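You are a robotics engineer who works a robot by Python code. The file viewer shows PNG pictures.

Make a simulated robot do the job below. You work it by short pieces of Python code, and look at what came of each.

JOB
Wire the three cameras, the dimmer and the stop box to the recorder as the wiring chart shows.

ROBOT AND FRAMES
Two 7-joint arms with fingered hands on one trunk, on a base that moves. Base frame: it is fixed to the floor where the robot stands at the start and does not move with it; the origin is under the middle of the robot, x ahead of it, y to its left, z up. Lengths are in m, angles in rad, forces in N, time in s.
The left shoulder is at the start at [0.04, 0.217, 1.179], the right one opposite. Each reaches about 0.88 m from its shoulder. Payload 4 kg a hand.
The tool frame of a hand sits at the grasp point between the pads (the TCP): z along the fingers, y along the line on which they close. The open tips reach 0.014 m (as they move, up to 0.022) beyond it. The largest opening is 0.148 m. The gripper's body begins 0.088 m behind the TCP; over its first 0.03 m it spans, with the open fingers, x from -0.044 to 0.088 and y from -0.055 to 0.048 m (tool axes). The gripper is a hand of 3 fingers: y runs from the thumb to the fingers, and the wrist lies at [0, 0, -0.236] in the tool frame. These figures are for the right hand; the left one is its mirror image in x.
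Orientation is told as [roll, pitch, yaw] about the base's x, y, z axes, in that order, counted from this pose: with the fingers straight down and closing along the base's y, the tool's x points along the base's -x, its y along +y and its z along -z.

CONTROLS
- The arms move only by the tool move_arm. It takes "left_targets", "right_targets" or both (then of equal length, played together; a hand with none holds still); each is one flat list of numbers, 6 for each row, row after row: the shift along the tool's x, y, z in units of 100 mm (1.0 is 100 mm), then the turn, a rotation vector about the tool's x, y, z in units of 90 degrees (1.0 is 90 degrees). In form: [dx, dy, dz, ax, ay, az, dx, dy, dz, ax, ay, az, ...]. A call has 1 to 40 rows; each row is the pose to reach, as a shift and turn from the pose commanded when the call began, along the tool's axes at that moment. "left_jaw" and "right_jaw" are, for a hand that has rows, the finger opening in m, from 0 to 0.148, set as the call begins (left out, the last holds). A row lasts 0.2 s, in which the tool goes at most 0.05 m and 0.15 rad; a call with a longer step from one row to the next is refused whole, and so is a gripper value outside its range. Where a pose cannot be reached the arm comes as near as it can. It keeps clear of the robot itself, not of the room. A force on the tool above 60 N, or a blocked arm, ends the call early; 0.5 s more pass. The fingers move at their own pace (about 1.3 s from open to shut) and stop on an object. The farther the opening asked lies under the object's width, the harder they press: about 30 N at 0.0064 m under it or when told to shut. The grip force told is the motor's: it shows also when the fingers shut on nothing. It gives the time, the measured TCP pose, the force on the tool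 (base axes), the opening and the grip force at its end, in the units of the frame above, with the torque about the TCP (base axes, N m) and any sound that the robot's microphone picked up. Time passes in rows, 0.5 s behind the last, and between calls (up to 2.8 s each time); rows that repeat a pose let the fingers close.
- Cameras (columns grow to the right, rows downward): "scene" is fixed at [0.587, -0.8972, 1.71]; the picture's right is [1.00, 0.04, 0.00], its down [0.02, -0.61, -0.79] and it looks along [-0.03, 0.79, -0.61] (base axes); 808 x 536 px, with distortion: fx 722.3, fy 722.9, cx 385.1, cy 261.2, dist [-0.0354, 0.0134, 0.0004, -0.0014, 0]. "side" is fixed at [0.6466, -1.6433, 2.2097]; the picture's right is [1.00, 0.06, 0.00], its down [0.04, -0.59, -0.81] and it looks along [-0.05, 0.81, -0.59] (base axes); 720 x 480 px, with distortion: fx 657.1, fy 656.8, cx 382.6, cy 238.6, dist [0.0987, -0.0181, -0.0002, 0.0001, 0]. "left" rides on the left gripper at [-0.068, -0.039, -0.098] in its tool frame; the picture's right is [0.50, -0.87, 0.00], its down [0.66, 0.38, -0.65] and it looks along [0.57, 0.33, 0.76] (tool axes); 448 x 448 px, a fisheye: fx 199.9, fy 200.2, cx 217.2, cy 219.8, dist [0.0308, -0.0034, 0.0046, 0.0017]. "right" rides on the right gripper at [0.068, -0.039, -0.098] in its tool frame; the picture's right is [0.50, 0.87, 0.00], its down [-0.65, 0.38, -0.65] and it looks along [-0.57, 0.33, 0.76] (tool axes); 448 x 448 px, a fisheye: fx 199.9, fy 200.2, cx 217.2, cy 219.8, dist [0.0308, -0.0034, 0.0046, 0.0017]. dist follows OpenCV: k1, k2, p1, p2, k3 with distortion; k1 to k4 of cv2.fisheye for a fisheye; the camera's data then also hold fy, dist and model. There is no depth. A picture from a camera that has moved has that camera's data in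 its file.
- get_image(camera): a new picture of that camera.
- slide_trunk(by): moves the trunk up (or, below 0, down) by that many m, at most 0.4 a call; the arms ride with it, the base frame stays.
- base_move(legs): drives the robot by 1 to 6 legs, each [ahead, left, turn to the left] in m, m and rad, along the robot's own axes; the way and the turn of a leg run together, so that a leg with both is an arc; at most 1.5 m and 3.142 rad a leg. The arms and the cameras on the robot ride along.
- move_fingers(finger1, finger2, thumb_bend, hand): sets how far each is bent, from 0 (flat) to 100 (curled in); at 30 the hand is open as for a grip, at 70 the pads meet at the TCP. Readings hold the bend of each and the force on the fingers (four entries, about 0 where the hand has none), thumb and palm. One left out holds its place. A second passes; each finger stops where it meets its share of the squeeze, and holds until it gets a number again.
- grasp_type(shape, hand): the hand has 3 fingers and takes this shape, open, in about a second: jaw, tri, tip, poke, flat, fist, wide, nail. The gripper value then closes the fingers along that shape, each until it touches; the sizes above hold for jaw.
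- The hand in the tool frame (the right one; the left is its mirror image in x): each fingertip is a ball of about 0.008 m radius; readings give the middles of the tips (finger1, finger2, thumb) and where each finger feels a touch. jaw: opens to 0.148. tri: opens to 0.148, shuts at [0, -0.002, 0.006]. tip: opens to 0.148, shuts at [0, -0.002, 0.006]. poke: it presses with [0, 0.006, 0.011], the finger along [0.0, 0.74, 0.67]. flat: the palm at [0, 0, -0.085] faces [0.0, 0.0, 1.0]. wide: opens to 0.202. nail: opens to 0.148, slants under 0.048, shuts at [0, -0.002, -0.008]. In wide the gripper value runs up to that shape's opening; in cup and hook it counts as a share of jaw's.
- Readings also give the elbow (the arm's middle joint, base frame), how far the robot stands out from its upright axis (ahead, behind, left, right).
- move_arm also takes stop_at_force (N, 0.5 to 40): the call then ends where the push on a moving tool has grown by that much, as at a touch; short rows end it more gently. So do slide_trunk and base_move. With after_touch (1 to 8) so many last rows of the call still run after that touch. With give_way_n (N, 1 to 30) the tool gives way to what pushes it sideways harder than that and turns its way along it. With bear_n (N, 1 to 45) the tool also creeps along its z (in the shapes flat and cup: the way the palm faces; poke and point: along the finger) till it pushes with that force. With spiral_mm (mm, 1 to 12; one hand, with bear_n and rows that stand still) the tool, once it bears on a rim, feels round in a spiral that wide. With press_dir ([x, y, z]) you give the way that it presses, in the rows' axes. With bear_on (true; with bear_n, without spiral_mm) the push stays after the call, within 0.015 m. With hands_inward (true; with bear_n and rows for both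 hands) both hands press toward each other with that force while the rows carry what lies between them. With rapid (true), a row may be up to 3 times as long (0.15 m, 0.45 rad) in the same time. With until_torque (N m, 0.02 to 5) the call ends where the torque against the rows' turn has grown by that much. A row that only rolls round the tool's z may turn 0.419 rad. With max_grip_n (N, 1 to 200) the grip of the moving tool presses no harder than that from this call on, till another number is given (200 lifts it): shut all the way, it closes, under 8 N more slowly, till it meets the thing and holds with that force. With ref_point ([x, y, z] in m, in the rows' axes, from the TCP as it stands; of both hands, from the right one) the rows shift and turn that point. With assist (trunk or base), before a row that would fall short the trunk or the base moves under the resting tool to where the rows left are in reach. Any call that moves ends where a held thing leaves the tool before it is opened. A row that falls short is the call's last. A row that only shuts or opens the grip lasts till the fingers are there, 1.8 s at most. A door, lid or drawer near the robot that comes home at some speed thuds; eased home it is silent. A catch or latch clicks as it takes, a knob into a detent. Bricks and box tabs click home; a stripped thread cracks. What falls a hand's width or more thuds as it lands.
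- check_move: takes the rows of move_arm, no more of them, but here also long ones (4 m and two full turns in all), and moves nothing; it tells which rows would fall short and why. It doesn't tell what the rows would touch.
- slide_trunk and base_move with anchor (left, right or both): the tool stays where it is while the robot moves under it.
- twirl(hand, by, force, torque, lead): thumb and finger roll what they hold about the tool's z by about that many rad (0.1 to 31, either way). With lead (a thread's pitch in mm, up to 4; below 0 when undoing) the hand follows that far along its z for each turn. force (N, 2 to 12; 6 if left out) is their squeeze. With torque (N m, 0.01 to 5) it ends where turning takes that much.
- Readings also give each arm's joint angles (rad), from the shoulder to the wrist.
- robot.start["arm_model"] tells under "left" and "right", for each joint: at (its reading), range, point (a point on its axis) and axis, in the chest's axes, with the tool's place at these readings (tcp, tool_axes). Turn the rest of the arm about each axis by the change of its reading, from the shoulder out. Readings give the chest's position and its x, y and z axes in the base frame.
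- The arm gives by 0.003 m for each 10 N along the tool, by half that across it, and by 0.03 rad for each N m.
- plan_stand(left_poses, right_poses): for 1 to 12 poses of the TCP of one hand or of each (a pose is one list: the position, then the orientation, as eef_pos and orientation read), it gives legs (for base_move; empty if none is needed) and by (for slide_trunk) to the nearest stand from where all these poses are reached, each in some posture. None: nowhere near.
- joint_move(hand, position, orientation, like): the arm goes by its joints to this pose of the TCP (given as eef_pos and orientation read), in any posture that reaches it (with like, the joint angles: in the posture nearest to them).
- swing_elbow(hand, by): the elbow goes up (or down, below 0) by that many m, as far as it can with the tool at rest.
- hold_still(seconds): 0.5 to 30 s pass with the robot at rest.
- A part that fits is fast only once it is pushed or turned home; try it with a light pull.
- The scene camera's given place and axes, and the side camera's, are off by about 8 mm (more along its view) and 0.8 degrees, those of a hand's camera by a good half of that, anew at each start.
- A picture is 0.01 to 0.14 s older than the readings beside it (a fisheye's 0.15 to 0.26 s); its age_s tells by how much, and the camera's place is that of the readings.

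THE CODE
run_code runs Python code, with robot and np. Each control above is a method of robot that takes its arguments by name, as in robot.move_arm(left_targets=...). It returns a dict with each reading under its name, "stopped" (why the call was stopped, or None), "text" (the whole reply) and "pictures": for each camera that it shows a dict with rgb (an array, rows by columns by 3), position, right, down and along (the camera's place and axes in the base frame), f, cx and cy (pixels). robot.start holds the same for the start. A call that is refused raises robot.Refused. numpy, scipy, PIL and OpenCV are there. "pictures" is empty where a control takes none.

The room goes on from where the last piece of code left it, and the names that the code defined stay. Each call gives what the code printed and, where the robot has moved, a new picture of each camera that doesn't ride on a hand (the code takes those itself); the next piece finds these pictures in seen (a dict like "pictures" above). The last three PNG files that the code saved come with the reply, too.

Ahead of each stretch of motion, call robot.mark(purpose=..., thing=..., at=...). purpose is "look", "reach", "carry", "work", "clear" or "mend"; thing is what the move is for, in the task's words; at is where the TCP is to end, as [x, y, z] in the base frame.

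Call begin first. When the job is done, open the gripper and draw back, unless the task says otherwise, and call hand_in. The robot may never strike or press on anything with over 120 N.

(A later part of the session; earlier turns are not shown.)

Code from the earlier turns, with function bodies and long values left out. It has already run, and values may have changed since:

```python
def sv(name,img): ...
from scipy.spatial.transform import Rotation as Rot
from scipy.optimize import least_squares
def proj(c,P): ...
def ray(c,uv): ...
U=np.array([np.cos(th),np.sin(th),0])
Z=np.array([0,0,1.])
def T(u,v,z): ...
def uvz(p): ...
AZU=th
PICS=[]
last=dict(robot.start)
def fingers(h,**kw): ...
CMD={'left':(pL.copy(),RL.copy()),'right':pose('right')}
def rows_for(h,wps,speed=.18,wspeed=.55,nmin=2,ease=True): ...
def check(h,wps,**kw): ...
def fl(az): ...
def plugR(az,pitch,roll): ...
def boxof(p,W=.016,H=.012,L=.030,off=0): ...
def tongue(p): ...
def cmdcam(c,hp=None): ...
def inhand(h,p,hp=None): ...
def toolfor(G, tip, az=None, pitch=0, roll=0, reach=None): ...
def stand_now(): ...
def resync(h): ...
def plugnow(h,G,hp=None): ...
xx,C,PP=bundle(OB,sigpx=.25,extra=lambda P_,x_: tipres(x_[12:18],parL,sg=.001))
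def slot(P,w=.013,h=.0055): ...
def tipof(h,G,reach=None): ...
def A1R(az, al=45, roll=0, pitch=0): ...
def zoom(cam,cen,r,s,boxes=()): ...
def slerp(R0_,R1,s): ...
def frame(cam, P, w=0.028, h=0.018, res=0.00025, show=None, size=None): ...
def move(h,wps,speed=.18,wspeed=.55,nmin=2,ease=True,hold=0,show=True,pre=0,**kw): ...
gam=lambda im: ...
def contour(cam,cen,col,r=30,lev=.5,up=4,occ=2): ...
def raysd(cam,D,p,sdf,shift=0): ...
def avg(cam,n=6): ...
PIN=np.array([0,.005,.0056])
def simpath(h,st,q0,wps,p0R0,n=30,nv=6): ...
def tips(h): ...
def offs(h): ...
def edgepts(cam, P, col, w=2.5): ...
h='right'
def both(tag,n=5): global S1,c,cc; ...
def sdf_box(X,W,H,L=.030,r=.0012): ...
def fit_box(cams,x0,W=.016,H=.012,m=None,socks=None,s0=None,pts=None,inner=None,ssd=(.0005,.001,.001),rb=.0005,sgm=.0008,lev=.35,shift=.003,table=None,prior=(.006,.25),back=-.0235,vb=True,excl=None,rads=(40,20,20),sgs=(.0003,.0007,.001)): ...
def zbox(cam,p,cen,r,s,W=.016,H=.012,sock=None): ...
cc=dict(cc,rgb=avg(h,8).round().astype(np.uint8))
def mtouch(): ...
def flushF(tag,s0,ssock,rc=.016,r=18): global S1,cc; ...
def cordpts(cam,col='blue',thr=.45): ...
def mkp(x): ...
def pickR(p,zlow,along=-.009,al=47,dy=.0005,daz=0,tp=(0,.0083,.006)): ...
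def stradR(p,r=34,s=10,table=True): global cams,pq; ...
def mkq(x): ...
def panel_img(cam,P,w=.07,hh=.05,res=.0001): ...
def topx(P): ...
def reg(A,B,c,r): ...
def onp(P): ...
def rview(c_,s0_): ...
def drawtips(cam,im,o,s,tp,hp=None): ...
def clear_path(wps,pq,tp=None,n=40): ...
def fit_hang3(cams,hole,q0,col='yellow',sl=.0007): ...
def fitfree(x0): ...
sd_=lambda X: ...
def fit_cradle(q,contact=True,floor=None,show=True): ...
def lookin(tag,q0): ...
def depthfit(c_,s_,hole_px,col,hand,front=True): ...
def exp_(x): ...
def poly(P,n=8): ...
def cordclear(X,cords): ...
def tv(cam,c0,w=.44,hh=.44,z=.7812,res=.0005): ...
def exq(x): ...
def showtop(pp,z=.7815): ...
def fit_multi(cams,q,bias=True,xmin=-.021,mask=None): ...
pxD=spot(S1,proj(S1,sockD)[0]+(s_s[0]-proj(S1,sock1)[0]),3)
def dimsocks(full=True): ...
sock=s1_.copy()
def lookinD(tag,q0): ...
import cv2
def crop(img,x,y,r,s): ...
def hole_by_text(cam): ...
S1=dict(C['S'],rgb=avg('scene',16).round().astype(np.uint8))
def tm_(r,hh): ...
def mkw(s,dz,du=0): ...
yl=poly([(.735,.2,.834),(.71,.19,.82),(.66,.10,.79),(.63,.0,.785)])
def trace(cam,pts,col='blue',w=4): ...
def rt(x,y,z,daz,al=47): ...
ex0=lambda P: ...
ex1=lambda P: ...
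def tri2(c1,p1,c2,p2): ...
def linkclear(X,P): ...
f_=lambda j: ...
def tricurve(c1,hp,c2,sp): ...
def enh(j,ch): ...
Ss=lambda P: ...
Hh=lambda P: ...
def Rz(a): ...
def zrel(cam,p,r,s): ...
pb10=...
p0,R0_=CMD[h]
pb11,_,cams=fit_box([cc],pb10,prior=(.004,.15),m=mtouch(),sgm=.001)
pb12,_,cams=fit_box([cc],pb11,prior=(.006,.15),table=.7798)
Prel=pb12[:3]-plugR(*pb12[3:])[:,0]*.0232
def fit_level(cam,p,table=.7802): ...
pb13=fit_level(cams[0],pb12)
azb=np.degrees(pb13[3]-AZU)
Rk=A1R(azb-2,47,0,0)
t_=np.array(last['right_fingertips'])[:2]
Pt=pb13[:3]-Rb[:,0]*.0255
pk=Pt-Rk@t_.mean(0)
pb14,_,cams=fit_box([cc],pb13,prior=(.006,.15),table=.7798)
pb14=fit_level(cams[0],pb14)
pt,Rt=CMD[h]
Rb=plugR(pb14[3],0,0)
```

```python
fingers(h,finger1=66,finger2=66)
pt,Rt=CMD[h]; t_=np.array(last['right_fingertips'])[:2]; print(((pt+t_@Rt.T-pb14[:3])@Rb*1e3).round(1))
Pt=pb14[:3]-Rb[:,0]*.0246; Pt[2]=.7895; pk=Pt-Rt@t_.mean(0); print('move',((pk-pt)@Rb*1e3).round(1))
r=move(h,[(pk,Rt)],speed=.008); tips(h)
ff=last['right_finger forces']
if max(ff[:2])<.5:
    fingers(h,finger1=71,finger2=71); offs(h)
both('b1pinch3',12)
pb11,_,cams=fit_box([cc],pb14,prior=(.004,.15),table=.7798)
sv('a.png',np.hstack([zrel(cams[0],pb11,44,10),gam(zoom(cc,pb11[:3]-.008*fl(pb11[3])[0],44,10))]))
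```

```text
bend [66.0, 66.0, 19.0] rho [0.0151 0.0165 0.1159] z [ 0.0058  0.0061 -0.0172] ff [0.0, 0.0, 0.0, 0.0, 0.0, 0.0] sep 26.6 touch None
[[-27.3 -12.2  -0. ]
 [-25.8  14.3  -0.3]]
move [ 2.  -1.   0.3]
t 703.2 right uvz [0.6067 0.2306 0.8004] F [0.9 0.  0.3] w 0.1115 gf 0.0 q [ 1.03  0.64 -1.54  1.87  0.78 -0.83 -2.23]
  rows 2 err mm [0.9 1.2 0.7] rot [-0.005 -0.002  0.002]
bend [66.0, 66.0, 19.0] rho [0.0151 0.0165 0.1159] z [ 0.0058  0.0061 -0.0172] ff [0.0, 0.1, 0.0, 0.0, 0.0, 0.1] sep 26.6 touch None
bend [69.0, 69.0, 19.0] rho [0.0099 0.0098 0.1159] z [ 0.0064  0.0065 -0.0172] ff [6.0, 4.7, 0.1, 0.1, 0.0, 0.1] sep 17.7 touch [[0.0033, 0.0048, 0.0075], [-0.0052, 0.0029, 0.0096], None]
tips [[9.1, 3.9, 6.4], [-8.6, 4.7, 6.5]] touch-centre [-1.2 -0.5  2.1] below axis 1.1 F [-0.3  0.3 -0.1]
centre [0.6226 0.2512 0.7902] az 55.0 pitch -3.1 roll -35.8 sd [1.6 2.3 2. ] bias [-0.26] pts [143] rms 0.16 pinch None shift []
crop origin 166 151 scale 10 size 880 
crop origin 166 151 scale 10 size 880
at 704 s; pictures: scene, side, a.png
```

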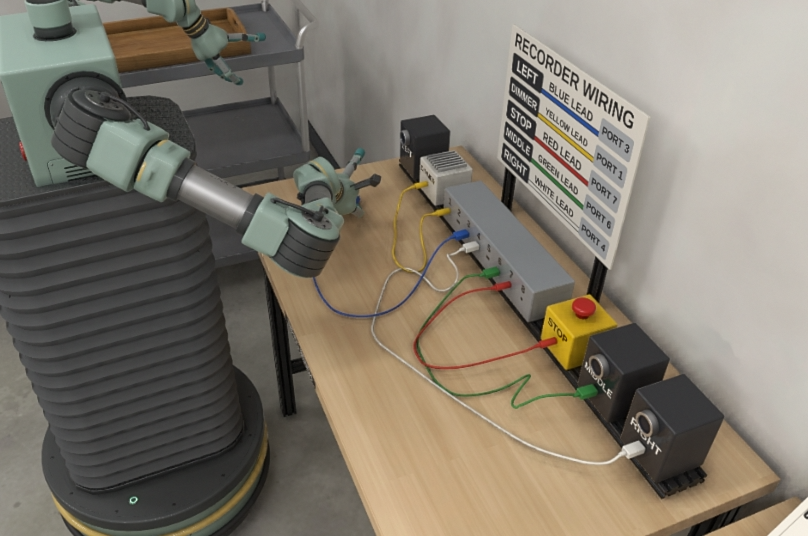

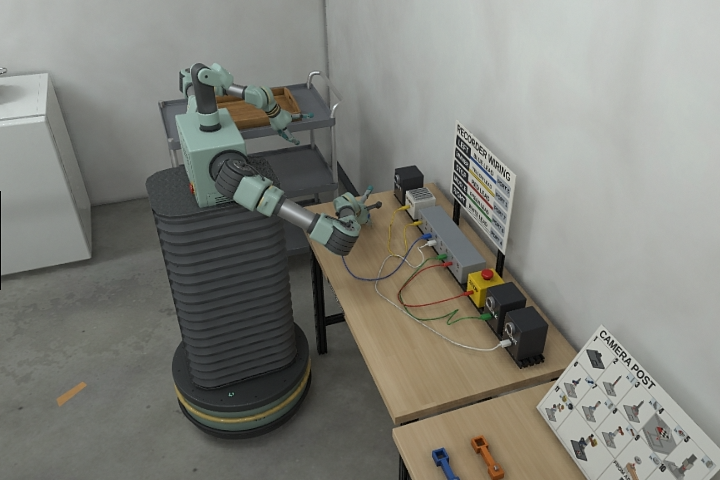

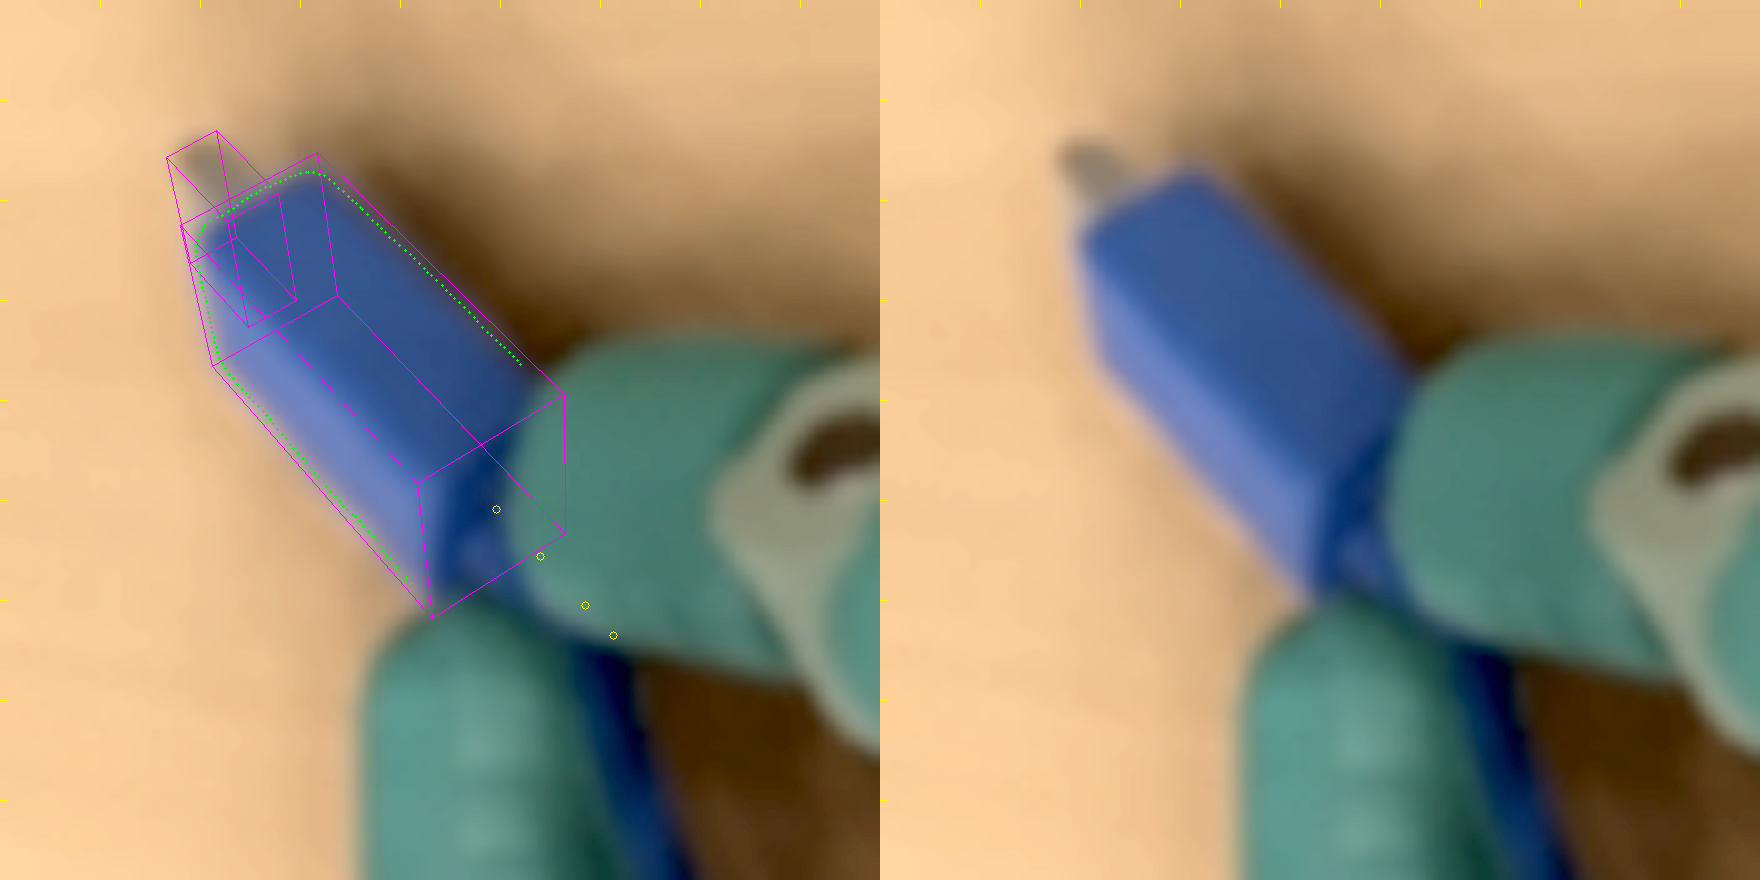

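```python
pg=pb11.copy(); pg[4]=np.radians(-1); pg[3]-=np.radians(1.3); G=inhand(h,pg)
S1=dict(C['S'],rgb=avg('scene',30).round().astype(np.uint8))
sockD=sock.copy(); sockL=T(.780,.3195,.8342)
dpx=pxD-proj(S1,sockD)[0]; St=dict(S1,cx=S1['cx']+dpx[0],cy=S1['cy']+dpx[1]); print('dpx',dpx,'pred',proj(St,sockL))
shw=[]; print(frame(St,sockL,w=.04,h=.022,show=shw,size=(15,7.2,12.5,4.6)))
sv('a.png',np.hstack([gam(zoom(St,sockL,20,20,[slot(sockL,.015,.0072)])),gam(zoom(St,sockL,20,20))]))
BOX=[((.78,.88),(.28,.362),(.78,.914)),((.765,.79),(.30,.342),(.858,.902)),((.78,.88),(.153,.245),(.78,.893)),((.735,.78),(.191,.207),(.826,.843))]
def boxclear(X):
    p0_,R0_=CMD[h]; th=np.array(last['right_fingertips'][2])
    K=np.array([th,[0,-.10,-.035],[0,-.08,-.055],[0,-.055,-.075],[.068,-.039,-.098],[.0315,.018,-.006],[.043,.026,-.038],[-.0315,.018,-.006],[-.043,.026,-.038],[0,0,-.11]]); rr=np.array([.01,.012,.013,.013,.02,.01,.011,.01,.011,.05]); out=[]
    for x in X:
        p=p0_+R0_@x[:3]/10; R=R0_@Rot.from_rotvec(x[3:]*np.pi/2).as_matrix(); W=np.array([uvz(w) for w in p+K@R.T])
        out.append([(np.linalg.norm(np.maximum(np.maximum(np.array(b)[:,0]-W,W-np.array(b)[:,1]),0),axis=1)-rr).min() for b in BOX]+[(np.linalg.norm((p+K@R.T)[:,None]-yl[None],axis=2).min(1)-rr).min(),(W[:,2]-rr).min()-.78])
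    return (np.array(out).T*1e3).round(0)
pE,RE=toolfor(G,sockL-.02*U); p0,R0c=CMD[h]
wps=[(p0+Z*.012,R0c),(p0+(pE-p0)*.45+T(-.012,.012,.018),slerp(R0c,RE,.5)),(pE-U*.02+Z*.002,slerp(R0c,RE,.95)),(pE,RE)]
print(boxclear(rows_for(h,wps,speed=.08,wspeed=.35))); simpath(h,stand_now(),np.array(last['right_joint angles']),wps,CMD[h]); print(check(h,wps,speed=.08,wspeed=.35))
print(boxclear(rows_for(h,[(pE+U*.042,RE)]))[:,-1])
```

```text
dpx [-0.503   0.8643] pred [[405.6519 157.8476]]
(array([401.24  , 157.5244]), array([0.5767, 0.6289, 0.8208]), array([-26.48,  13.44,  35.42,  16.62,  15.5 ,   8.  ,  12.5 ,   5.  ]))
crop origin 386 138 scale 20 size 800 
crop origin 386 138 scale 20 size 800 
[[121. 118. 113. 107.  99.  90.  82.  73.  66.  59.  52.  46.  40.  34.  29.  24.  20.  18.]
 [108. 105. 100.  94.  87.  80.  72.  66.  60.  55.  51.  47.  44.  42.  39.  37.  38.  39.]
 [126. 125. 122. 117. 110. 103.  94.  86.  78.  72.  65.  57.  50.  43.  37.  31.  24.  17.]
 [109. 106. 103. 100.  98.  97.  97.  98.  98.  98.  98.  96.  92.  89.  86.  83.  75.  67.]
 [ 68.  68.  69.  71.  73.  76.  79.  82.  84.  87.  89.  88.  86.  83.  80.  76.  70.  63.]
 [ 11.  16.  20.  23.  25.  26.  26.  27.  27.  28.  29.  30.  30.  30.  29.  29.  28.  27.]]
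  end [ 0.8   0.19 -1.06  1.56  0.51 -1.26 -1.23] sign [-1 -1 -1 -1 -1 -1] step 0.04 min|q6| [0.84 0.84 0.83 0.84 0.84 0.83] margin [0.59 0.43 0.62 0.44 0.49 0.62] err 0.0000 T 2.1
every row is in reach
right fingertips at the last pose, as now bent (base frame): [[0.526, 0.571, 0.83], [0.521, 0.585, 0.84], [0.607, 0.543, 0.918]]
[14. 19. 16. 33. 40. 27.]
at 704 s; pictures: scene, side, a.png
```

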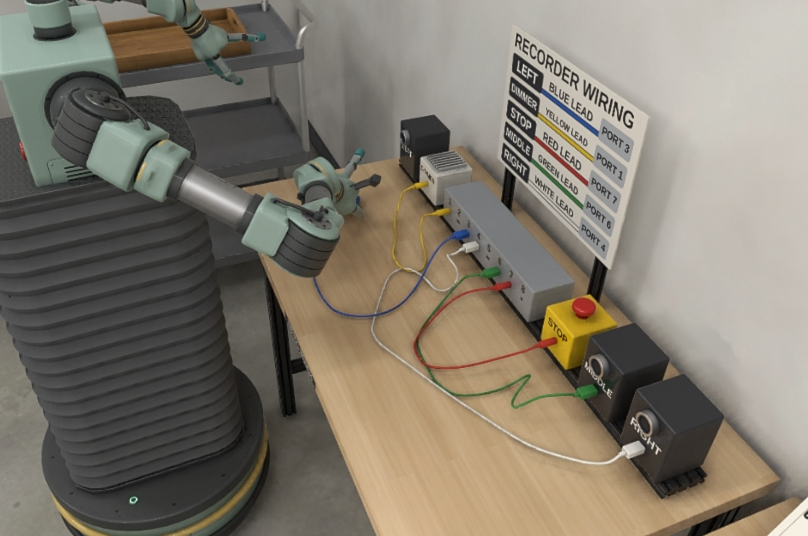

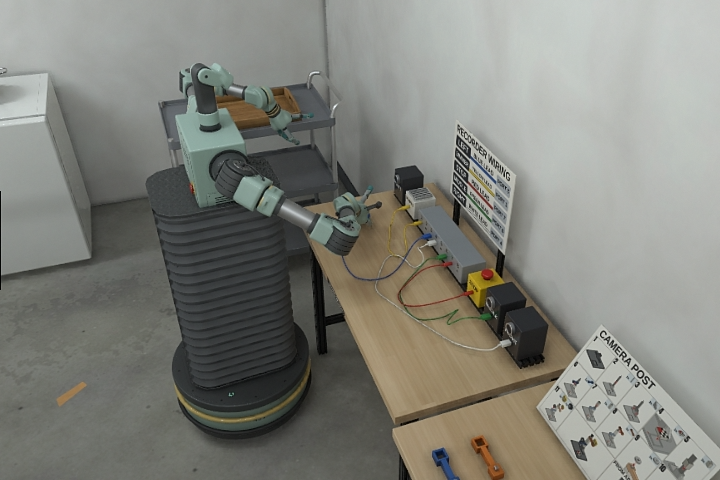

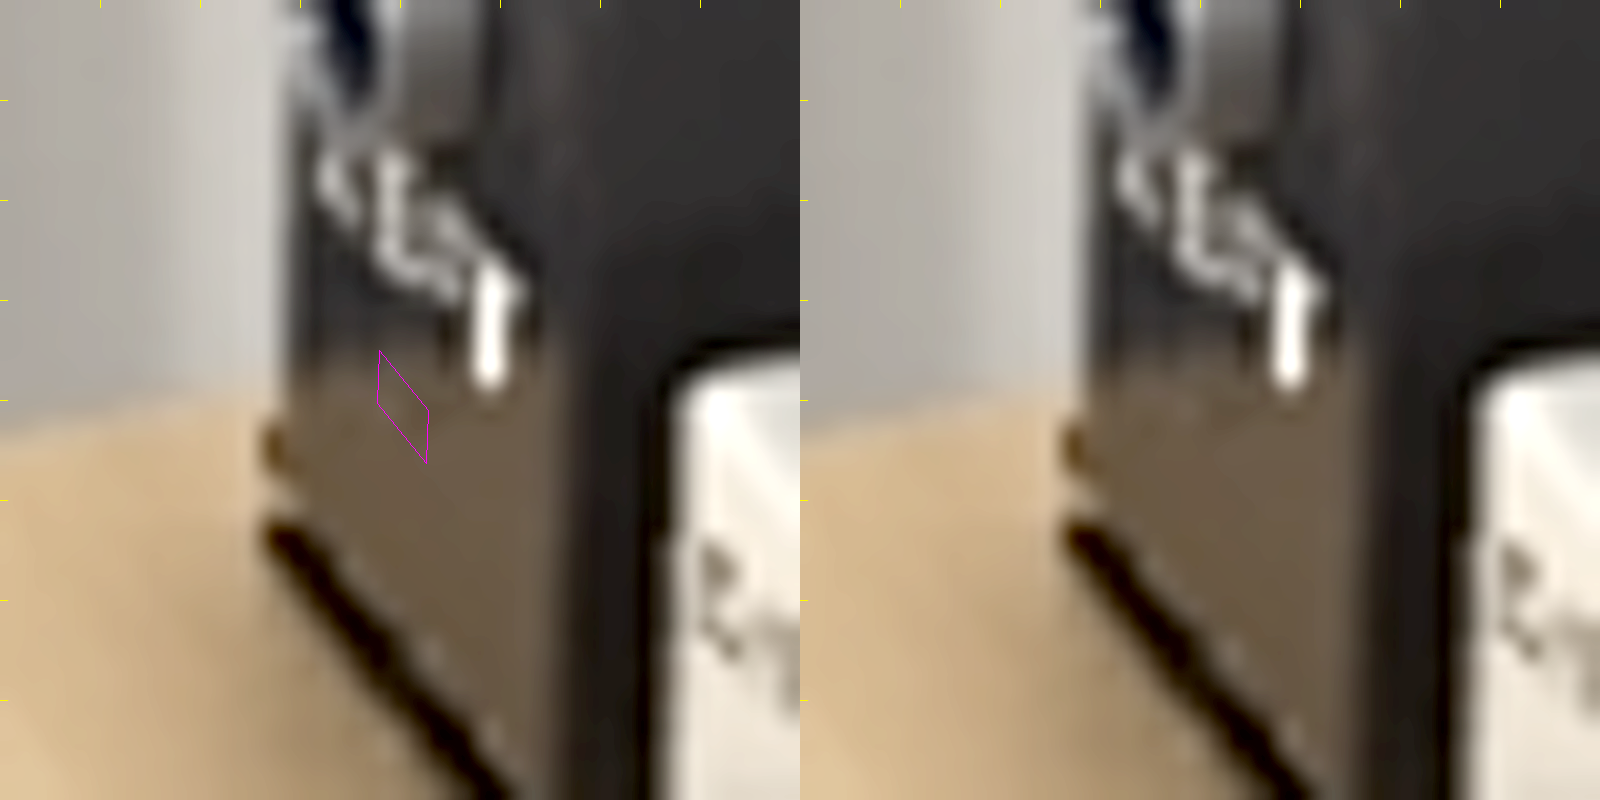

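```python
robot.mark(purpose='carry',thing='blue plug to the LEFT camera socket',at=[float(x) for x in pE])
r=move(h,wps,speed=.07,wspeed=.35,hold=1); tips(h); offs(h); print(r['stopped'])
if r['stopped']: resync(h)
sock=sockL.copy()
both('b1left',16); St=dict(S1,cx=S1['cx']+dpx[0],cy=S1['cy']+dpx[1]); pn=plugnow(h,G)
cen=sock-.025*U
sv('a.png',np.hstack([gam(zoom(cc,cen,60,7,[boxof(pn),tongue(pn),slot(sock,.015,.0072)])),gam(zoom(St,cen,30,14,[boxof(pn),tongue(pn),slot(sock,.015,.0072)]))]))
sv('b.png',cv2.resize(gam(cc['rgb']),None,fx=2,fy=2))
```

```text
t 708.5 right uvz [0.7096 0.3156 0.8414] F [ 0.2  0.5 -0.3] w 0.1082 gf 6.1 q [ 0.8   0.19 -1.07  1.57  0.5  -1.25 -1.22]
  rows 19 err mm [ 1.2  0.8 -0.6] rot [-0.     0.001  0.002]
bend [68.0, 68.0, 19.0] rho [0.0098 0.0097 0.1159] z [ 0.0065  0.0074 -0.0172] ff [6.2, 5.0, 0.0, 0.0, 0.0, 0.0] sep 16.4 touch [[0.003, 0.0051, 0.0083], [-0.0047, 0.0047, 0.0102], None]
tips [[8.5, 4.9, 6.5], [-7.9, 5.6, 7.4]] touch-centre [-1.2 -0.3  2.3] below axis 1.3 F [ 0.2  0.5 -0.3]
None
crop origin 129 113 scale 7 size 840 
crop origin 366 130 scale 14 size 840
at 708 s; pictures: scene, side, a.png, b.png
```

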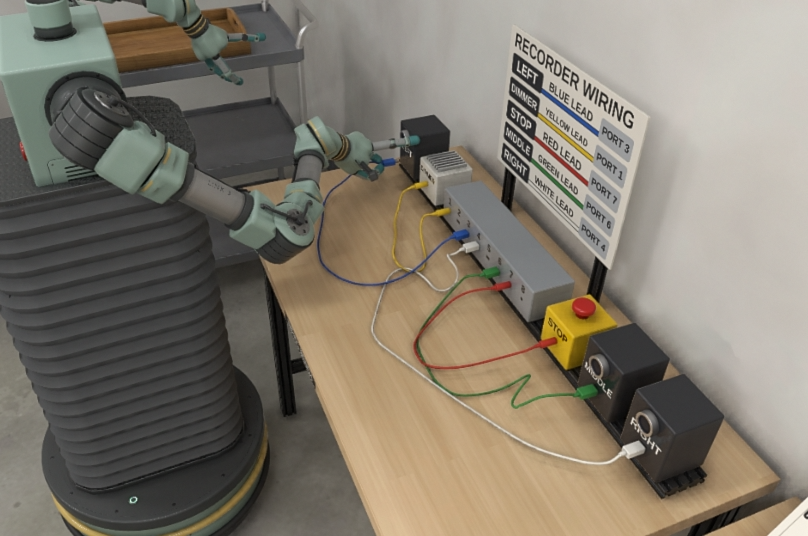

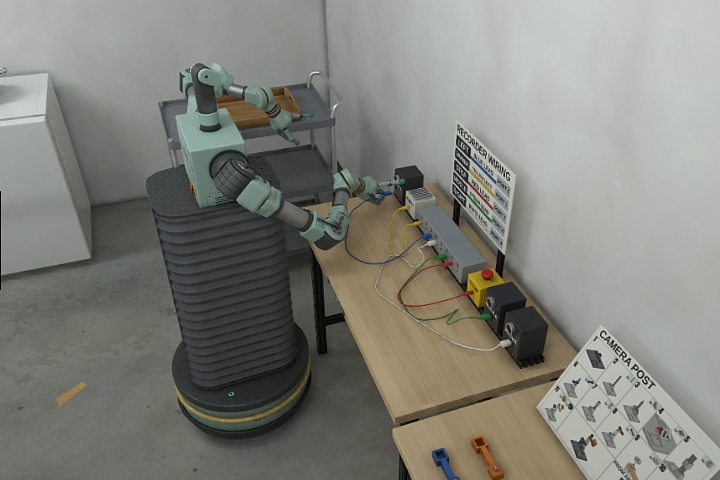

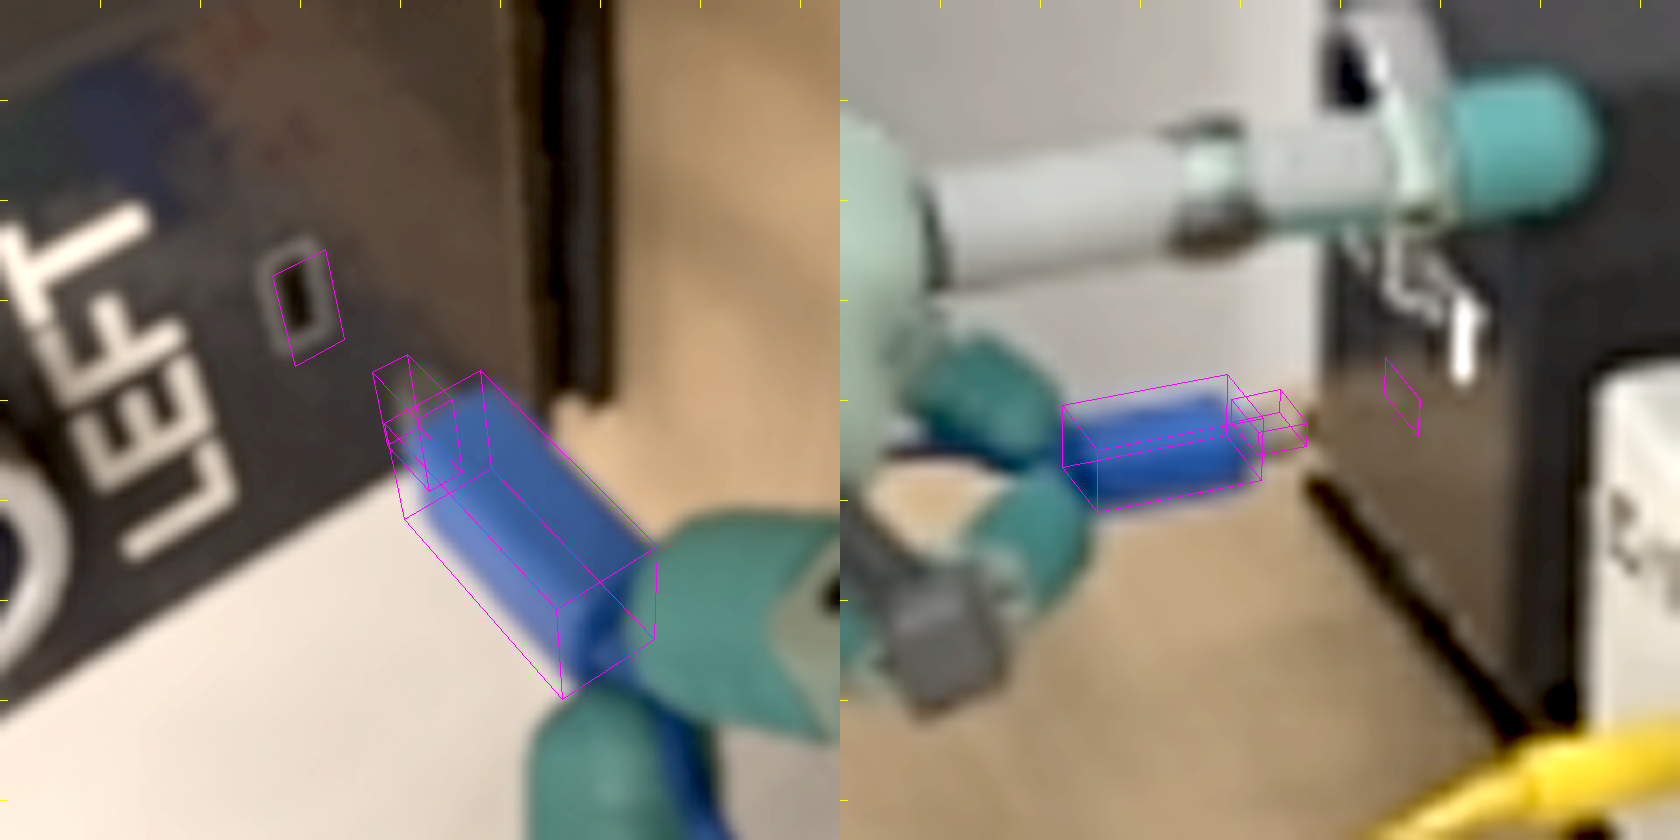

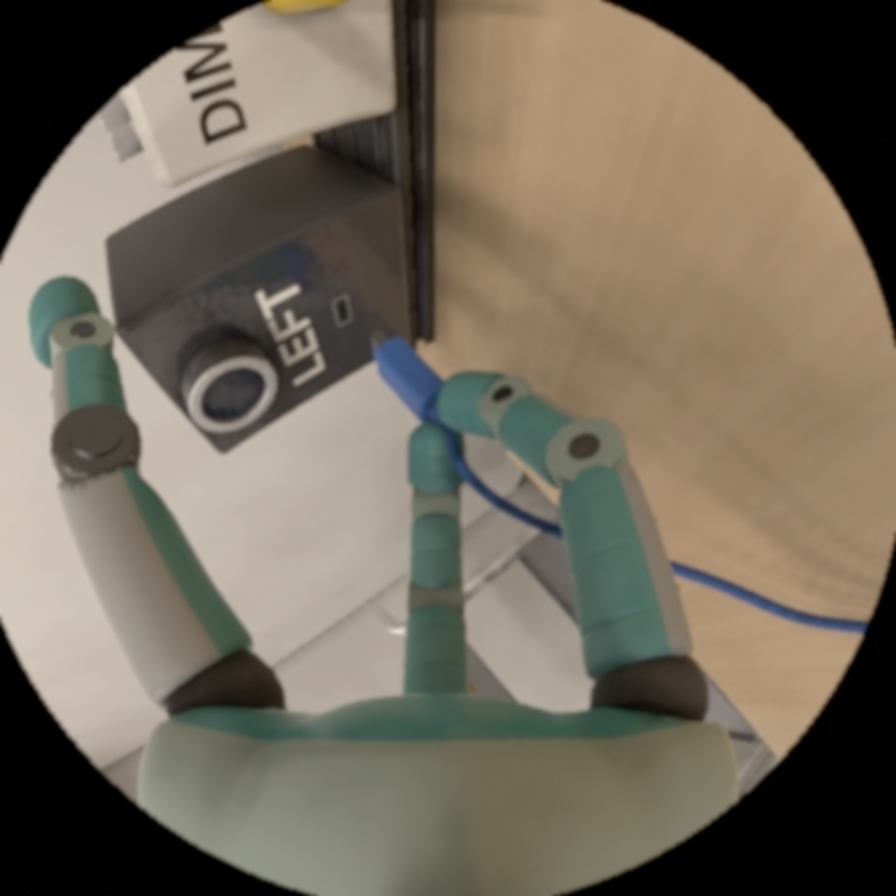

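```python
shw=[]; uvL,PL,pp=frame(cc,sock+T(0,-.001,.002),show=shw); print('frame',uvL,uvz(PL),pp)
# the same socket from earlier hand pictures at this stand
for k,p_ in enumerate(PICS):
    if k>=278 and p_.get('tag') in('y1dim','y1dim2','y1pull_b','b1carry','b1down','b1topple3b','b1flat2','b1rel2','b1pinch3'):
        cq=cmdcam(p_)
        try:
            uv=proj(cq,sock)[0]
            if np.hypot(*(uv-[217,220]))<205:
                o=frame(cq,sock+T(0,0,.001),size=tuple(pp[4:8])); print(p_['tag'],uvz(cq['position']-sock).round(3),uv.round(),uvz(o[1]),o[2][2:4])
        except Exception as e: print(k,e)
mc=mtouch()
pq,_,cams=fit_box([cc,St],pn,m=mc,sgm=.0006,shift=.002,prior=(.004,.08))
pq1,_,_=fit_box([cc],pn,m=mc,sgm=.0006,prior=(.004,.08))
for p_ in(pq,pq1): print('tip',uvz(p_[:3]+plugR(*p_[3:])[:,0]*.024))
sv('a.png',np.hstack([zbox(cams[0],pq,cen+.005*U,44,10,sock=PL),zbox(cams[1],pq,cen,22,20,sock=PL)])); sv('b.png',shw[0])
```

```text
frame [170.7542 154.9583] [0.78   0.3167 0.8356] [ 1.84  0.6   1.05  0.86 15.24  7.59 11.34  4.24]
y1dim [-0.123 -0.146  0.115] [110. 250.] [0.78   0.3185 0.8341] [2.13 1.5 ]
y1dim2 [-0.114 -0.144  0.117] [115. 260.] [0.78   0.3176 0.8352] [1.55 1.71]
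y1pull_b [-0.093 -0.146  0.122] [112. 265.] [0.78   0.3155 0.833 ] [43.   26.44]
b1carry [-0.181 -0.16   0.072] [ 99. 110.] [0.78   0.3196 0.8344] [1.39 1.13]
b1down [-0.181 -0.16   0.066] [ 94. 110.] [0.78   0.3207 0.8345] [1.38 1.2 ]
b1topple3b [-0.175 -0.146  0.075] [113.  78.] [0.78   0.3209 0.8342] [1.27 1.05]
b1flat2 [-0.147 -0.164  0.074] [120.  61.] [0.78   0.3221 0.8334] [1.39 1.03]
centre [0.7351 0.3201 0.8332] az -0.5 pitch -1.0 roll -3.1 sd [1.8 0.8 1.8] bias [-0.18 -0.18] pts [148, 50] rms 0.20 pinch [-23.2   0.1   0.4] shift [-0.3 -0.4 -0.8]
centre [0.7352 0.3202 0.8332] az -0.5 pitch -1.0 roll -2.9 sd [1.9 0.9 1.8] bias [-0.19] pts [148] rms 0.22 pinch [-23.2   0.1   0.4] shift []
tip [0.7591 0.32   0.8328]
tip [0.7592 0.32   0.8328]
crop origin 141 126 scale 10 size 880 
crop origin 374 138 scale 20 size 880
at 708 s; pictures: a.png, b.png
```

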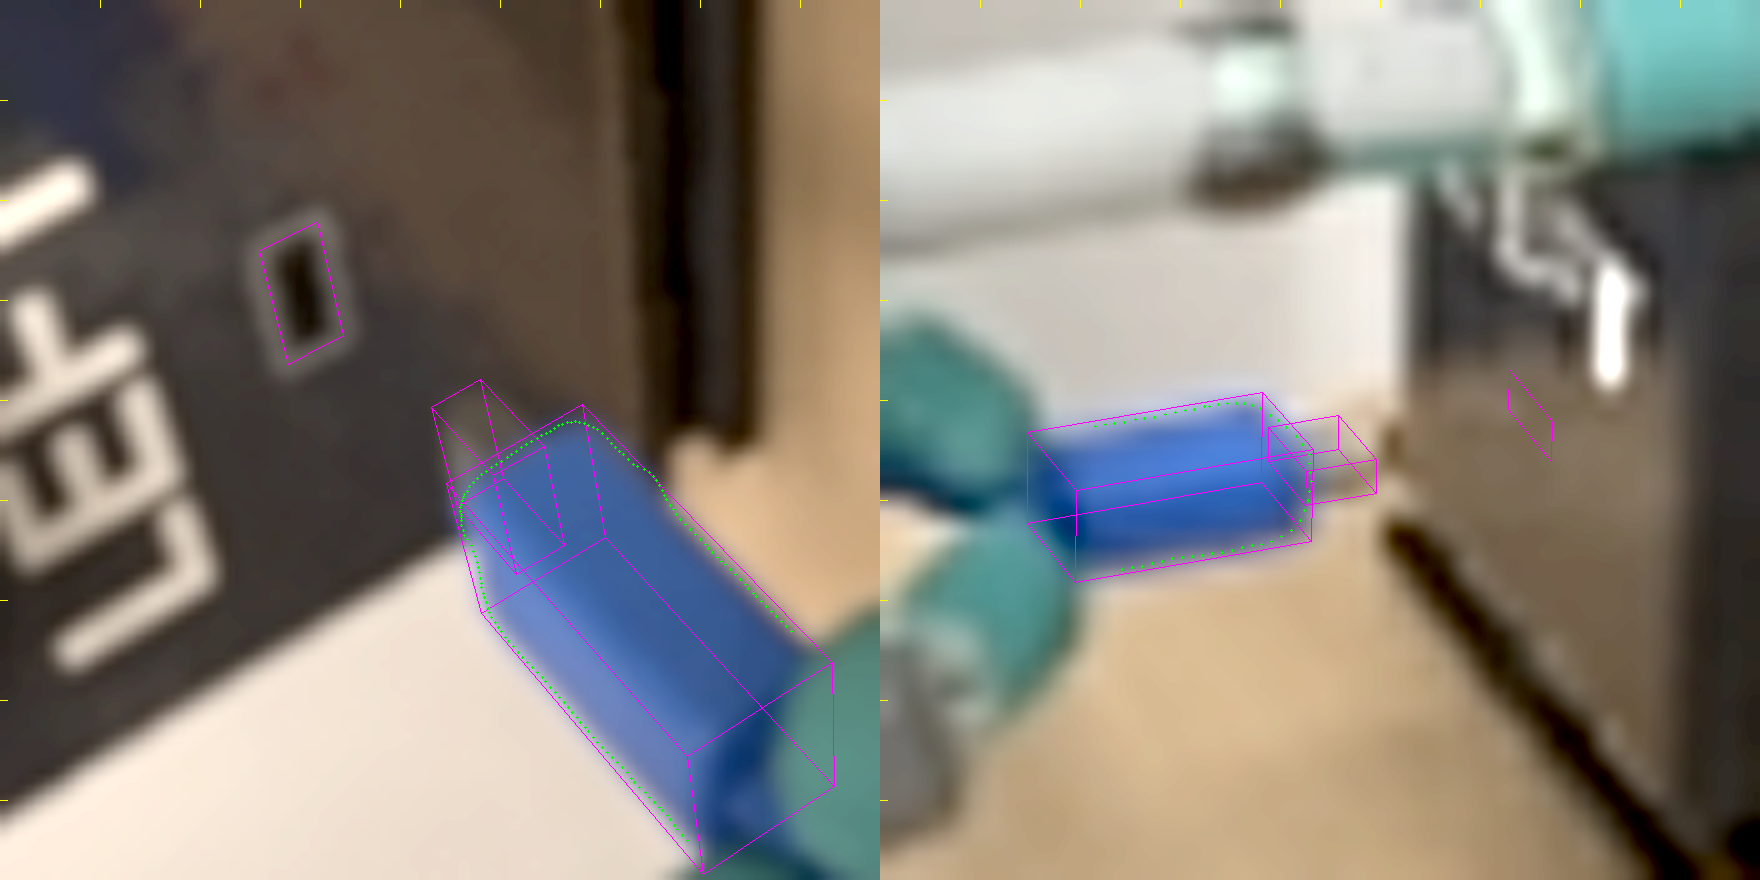

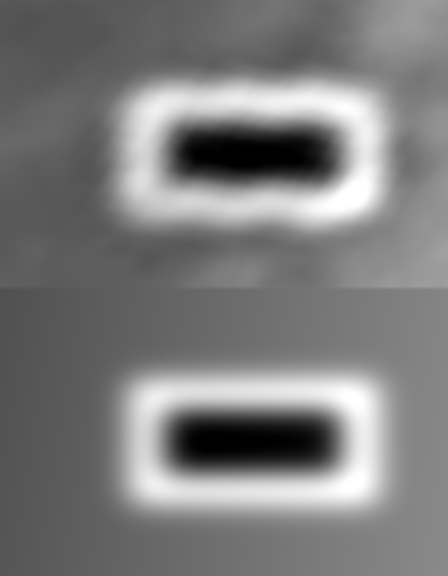

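```python
G=inhand(h,pq); sock=T(.781,.3178,.8353)
pE,RE=toolfor(G,sock-.004*U,roll=np.radians(-.5)); print(boxclear(rows_for(h,[(pE,RE)]))[:,-1])
robot.mark(purpose='carry',thing='blue plug to the LEFT camera socket',at=[float(x) for x in pE])
r=move(h,[(pE,RE)],speed=.02,hold=1); tips(h); offs(h)
def lookL(tag,n=20,fr=True):
    global St,pq,cams,PL,uvL
    both(tag,n); St=dict(S1,cx=S1['cx']+dpx[0],cy=S1['cy']+dpx[1]); pn=plugnow(h,G)
    pq,_,cams=fit_box([cc,St],pn,m=mtouch(),sgm=.0006,shift=.002,prior=(.003,.05)); print('tip',uvz(pq[:3]+plugR(*pq[3:])[:,0]*.024),'rel sock',(uvz(pq[:3]+plugR(*pq[3:])[:,0]*.024-sock)*1e3).round(1))
    cen=sock-.012*U
    sv('a.png',np.hstack([zbox(cams[0],pq,cen,36,12,sock=sock),gam(zoom(cc,cen,36,12))]))
lookL('b1left2')
```

```text
[22. 42. 15. 49. 48. 27.]
t 710.4 right uvz [0.7265 0.3131 0.8438] F [-0.2 -0.2 -0.3] w 0.1083 gf 5.3 q [ 0.82  0.21 -1.07  1.51  0.49 -1.13 -1.25]
  rows 6 err mm [0.4 1.3 0.5] rot [0.    0.002 0.001]
bend [68.0, 68.0, 19.0] rho [0.0098 0.0097 0.1159] z [ 0.0065  0.0074 -0.0172] ff [6.2, 5.2, 0.0, 0.0, 0.1, 0.1] sep 16.4 touch [[0.0035, 0.0052, 0.0075], [-0.0042, 0.0051, 0.0097], None]
tips [[8.5, 4.9, 6.5], [-7.9, 5.6, 7.4]] touch-centre [-0.6 -0.1  1.7] below axis 1.1 F [-0.2 -0.2 -0.3]
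centre [0.7521 0.3167 0.8356] az -2.1 pitch 2.3 roll 2.0 sd [1.8 0.8 1.8] bias [-0.03 -0.14] pts [161, 56] rms 0.26 pinch [-23.    0.1   1.1] shift [ 1.2 -0.2 -0.4]
tip [0.7761 0.3158 0.8365] rel sock [-4.9 -2.   1.2]
crop origin 157 140 scale 12 size 864 
crop origin 157 140 scale 12 size 864 
at 710 s; pictures: scene, side, a.png
```

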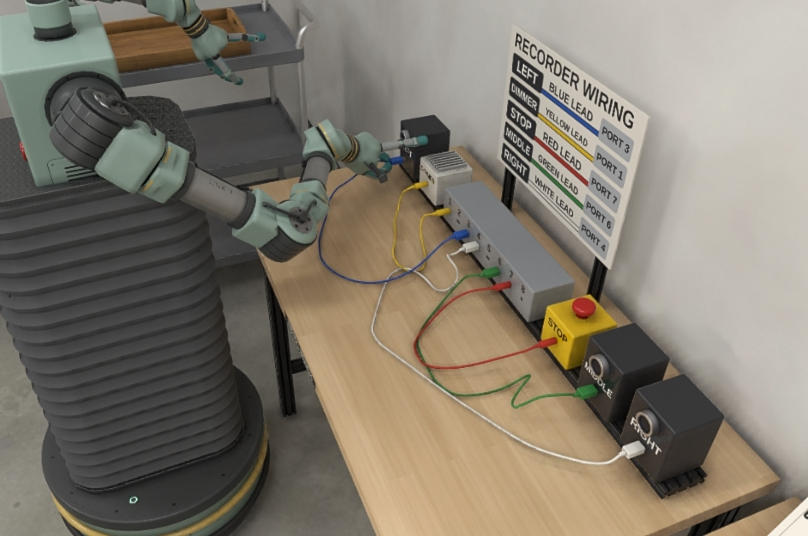

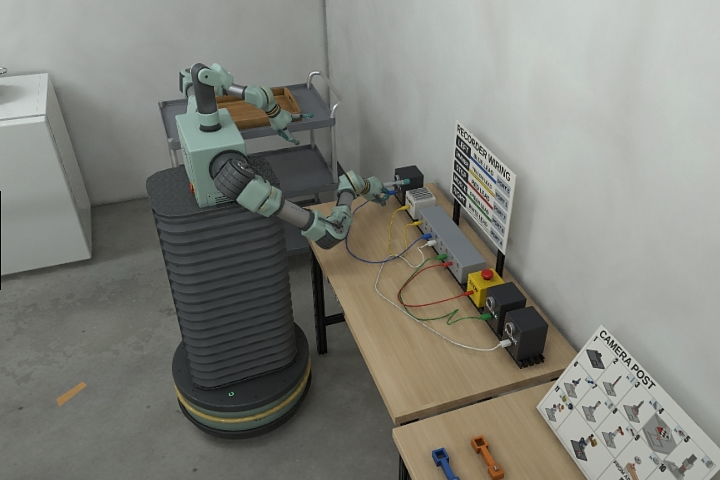

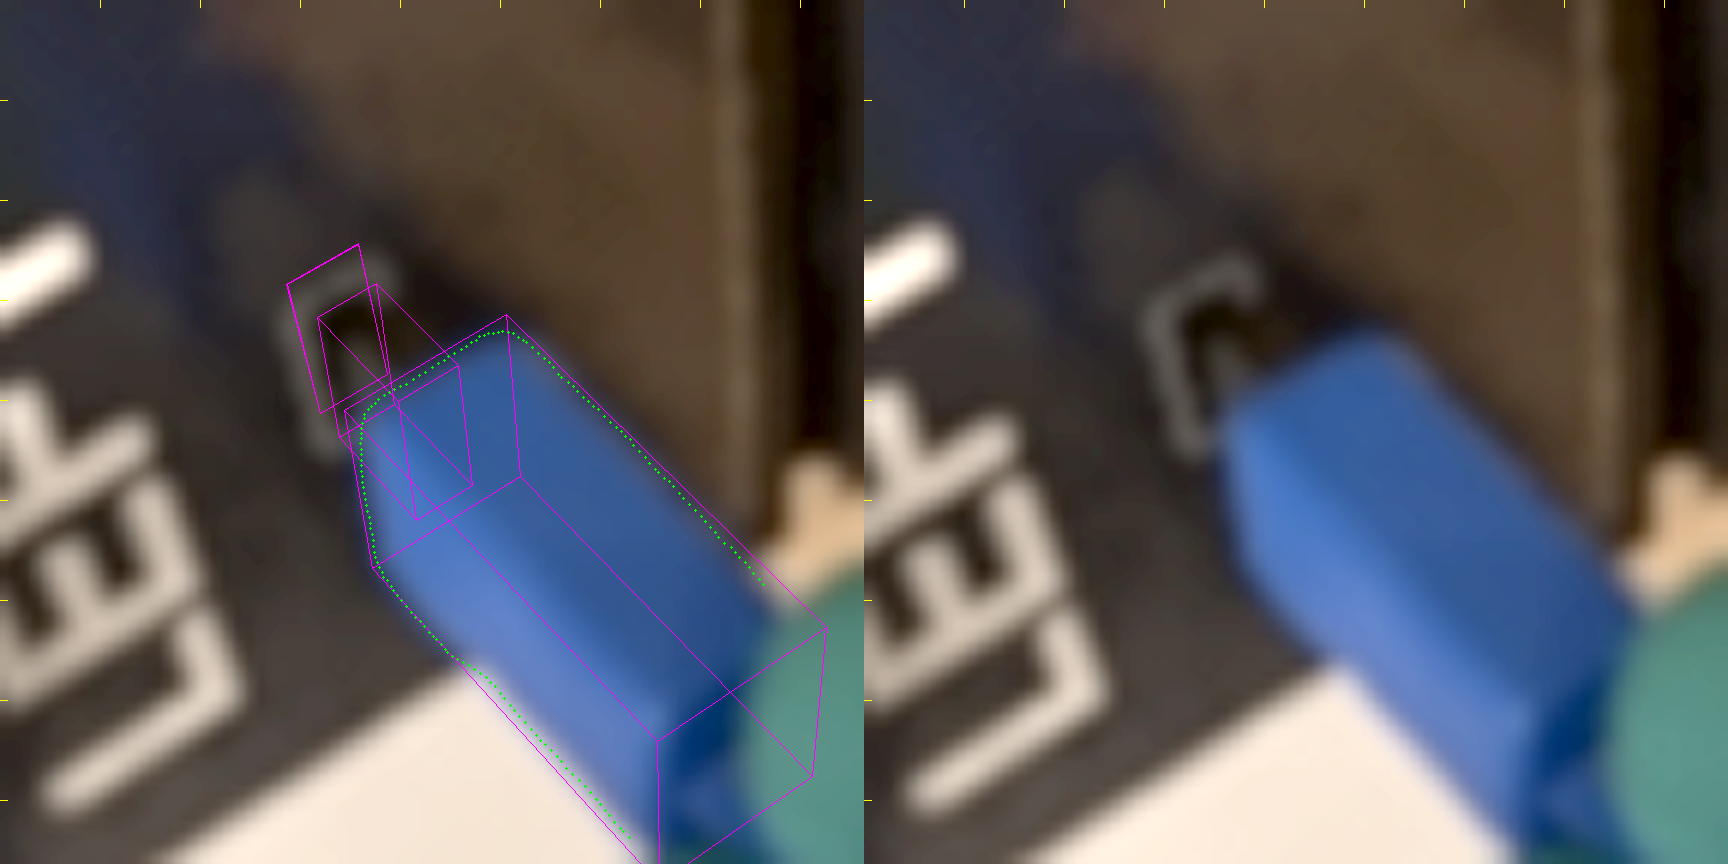

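```python
def lin(cam,g=2.2,k=None):
    x=(cam['rgb'].astype(np.float32)/255)**g; return dict(cam,rgb=x*255*(k or 2.2))
def edgeL(cam,P,g=2.2):
    return edgepts(lin(cam,g),P,'blue',2.5)
def fitL(cam,x0,m,g=2.2,table=None,r=45,prior=(.003,.06),vb=True,rb=.0004):
    P=edgeL(cam,contour(cam,x0[:3],'blue',r=r,lev=.35,occ=3),g); D=ray(cam,P); q=np.r_[x0,0]; sd_=lambda X:sdf_box(X,.016,.012)
    for gg in(.002,.001):
        d,xx=raysd(cam,D,q[:6],sd_,0); sel=(np.abs(d-q[6])<gg)&(xx>-.0165)
        def f(q):
            r=[(raysd(cam,D[sel],q[:6],sd_,0)[0]-q[6])/.0006,(q[:6]-x0)/np.r_[[prior[0]]*3,[prior[1]]*3],[q[6]/rb]]
            if m is not None: e=(m-q[:3])@plugR(*q[3:6]); r.append([e[1]/.0006,e[2]/.0008,(e[0]+.023)/.001])
            if table: r.append([(boxof(q[:6])[:,2].min()-table)/.001])
            return np.concatenate(r)
        so=least_squares(f,q,x_scale=[.001]*3+[.05]*3+[.001],loss='soft_l1'); q=so.x
    res_=(raysd(cam,D[sel],q[:6],sd_,0)[0]-q[6])*1e3; R=plugR(*q[3:6])
    if vb: print('g',g,'centre',uvz(q[:3]),np.degrees(q[3:6]-[AZU,0,0]).round(1),'bias %.2f rms %.3f'%(q[6]*1e3,res_.std()),'n',sel.sum(),'tip',uvz(q[:3]+R[:,0]*.024),'pinch',None if m is None else ((m-q[:3])@R*1e3).round(1))
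    return q[:6],dict(cam,pts=P[sel])
cc_near=cc; ccA=dict(cmdcam(PICS[-2])); print(PICS[-2].get('tag'),PICS[-1].get('tag'))
mc=mtouch()
for g in(1,1.5,2.2): pq2,cL=fitL(cc,pq,mc,g)
hpA=PICS[-2]['cmd']; pA=plugnow(h,G,hpA); mA=hpA[0]+hpA[1]@(CMD[h][1].T@(mc-CMD[h][0]))
for g in(1,1.5,2.2): pqA,cA=fitL(ccA,pA,mA,g)
print('A carried here',uvz(plugnow(h,inhand(h,pqA,hpA))[:3]),uvz(tipof(h,inhand(h,pqA,hpA))),np.degrees(plugnow(h,inhand(h,pqA,hpA))[3:]-[AZU,0,0]).round(1))
P0=sock+.012*Z; A=panel_img(ccA,P0,.07,.05); B=panel_img(cc,P0,.07,.05)
sv('a.png',np.hstack([np.clip(A*2.2,0,255),np.clip(B*2.2,0,255)]).astype(np.uint8)); sv('b.png',zbox(cL,pq2,sock-.015*U,36,12))
```

```text
b1left b1left2
g 1 centre [0.7516 0.3161 0.8357] [-4.   3.3  3.3] bias -0.17 rms 0.176 n 161 tip [0.7755 0.3144 0.8371] pinch [-22.5   0.1   1.3]
g 1.5 centre [0.7519 0.3166 0.8356] [-2.4  2.2  3.1] bias -0.16 rms 0.111 n 161 tip [0.7758 0.3156 0.8366] pinch [-22.7   0.1   1. ]
g 2.2 centre [0.752  0.3171 0.8356] [-1.   0.9  2.8] bias -0.15 rms 0.171 n 161 tip [0.776  0.3167 0.836 ] pinch [-22.9   0.1   0.5]
g 1 centre [0.7348 0.3198 0.8334] [-0.4 -0.9 -3.4] bias -0.18 rms 0.183 n 152 tip [0.7588 0.3196 0.833 ] pinch [-23.6   0.2   0.4]
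g 1.5 centre [0.7346 0.3198 0.8334] [-0.5 -0.5 -2. ] bias -0.16 rms 0.160 n 152 tip [0.7586 0.3196 0.8332] pinch [-23.4   0.1   0.5]
g 2.2 centre [0.7344 0.3198 0.8334] [-0.5 -0.   0.1] bias -0.12 rms 0.195 n 152 tip [0.7584 0.3196 0.8334] pinch [-23.1   0.1   0.7]
A carried here [0.7523 0.3175 0.8355] [0.7763 0.3174 0.8359] [-0.1  1.   2.7]
crop origin 159 142 scale 12 size 864
at 710 s; pictures: a.png, b.png
```

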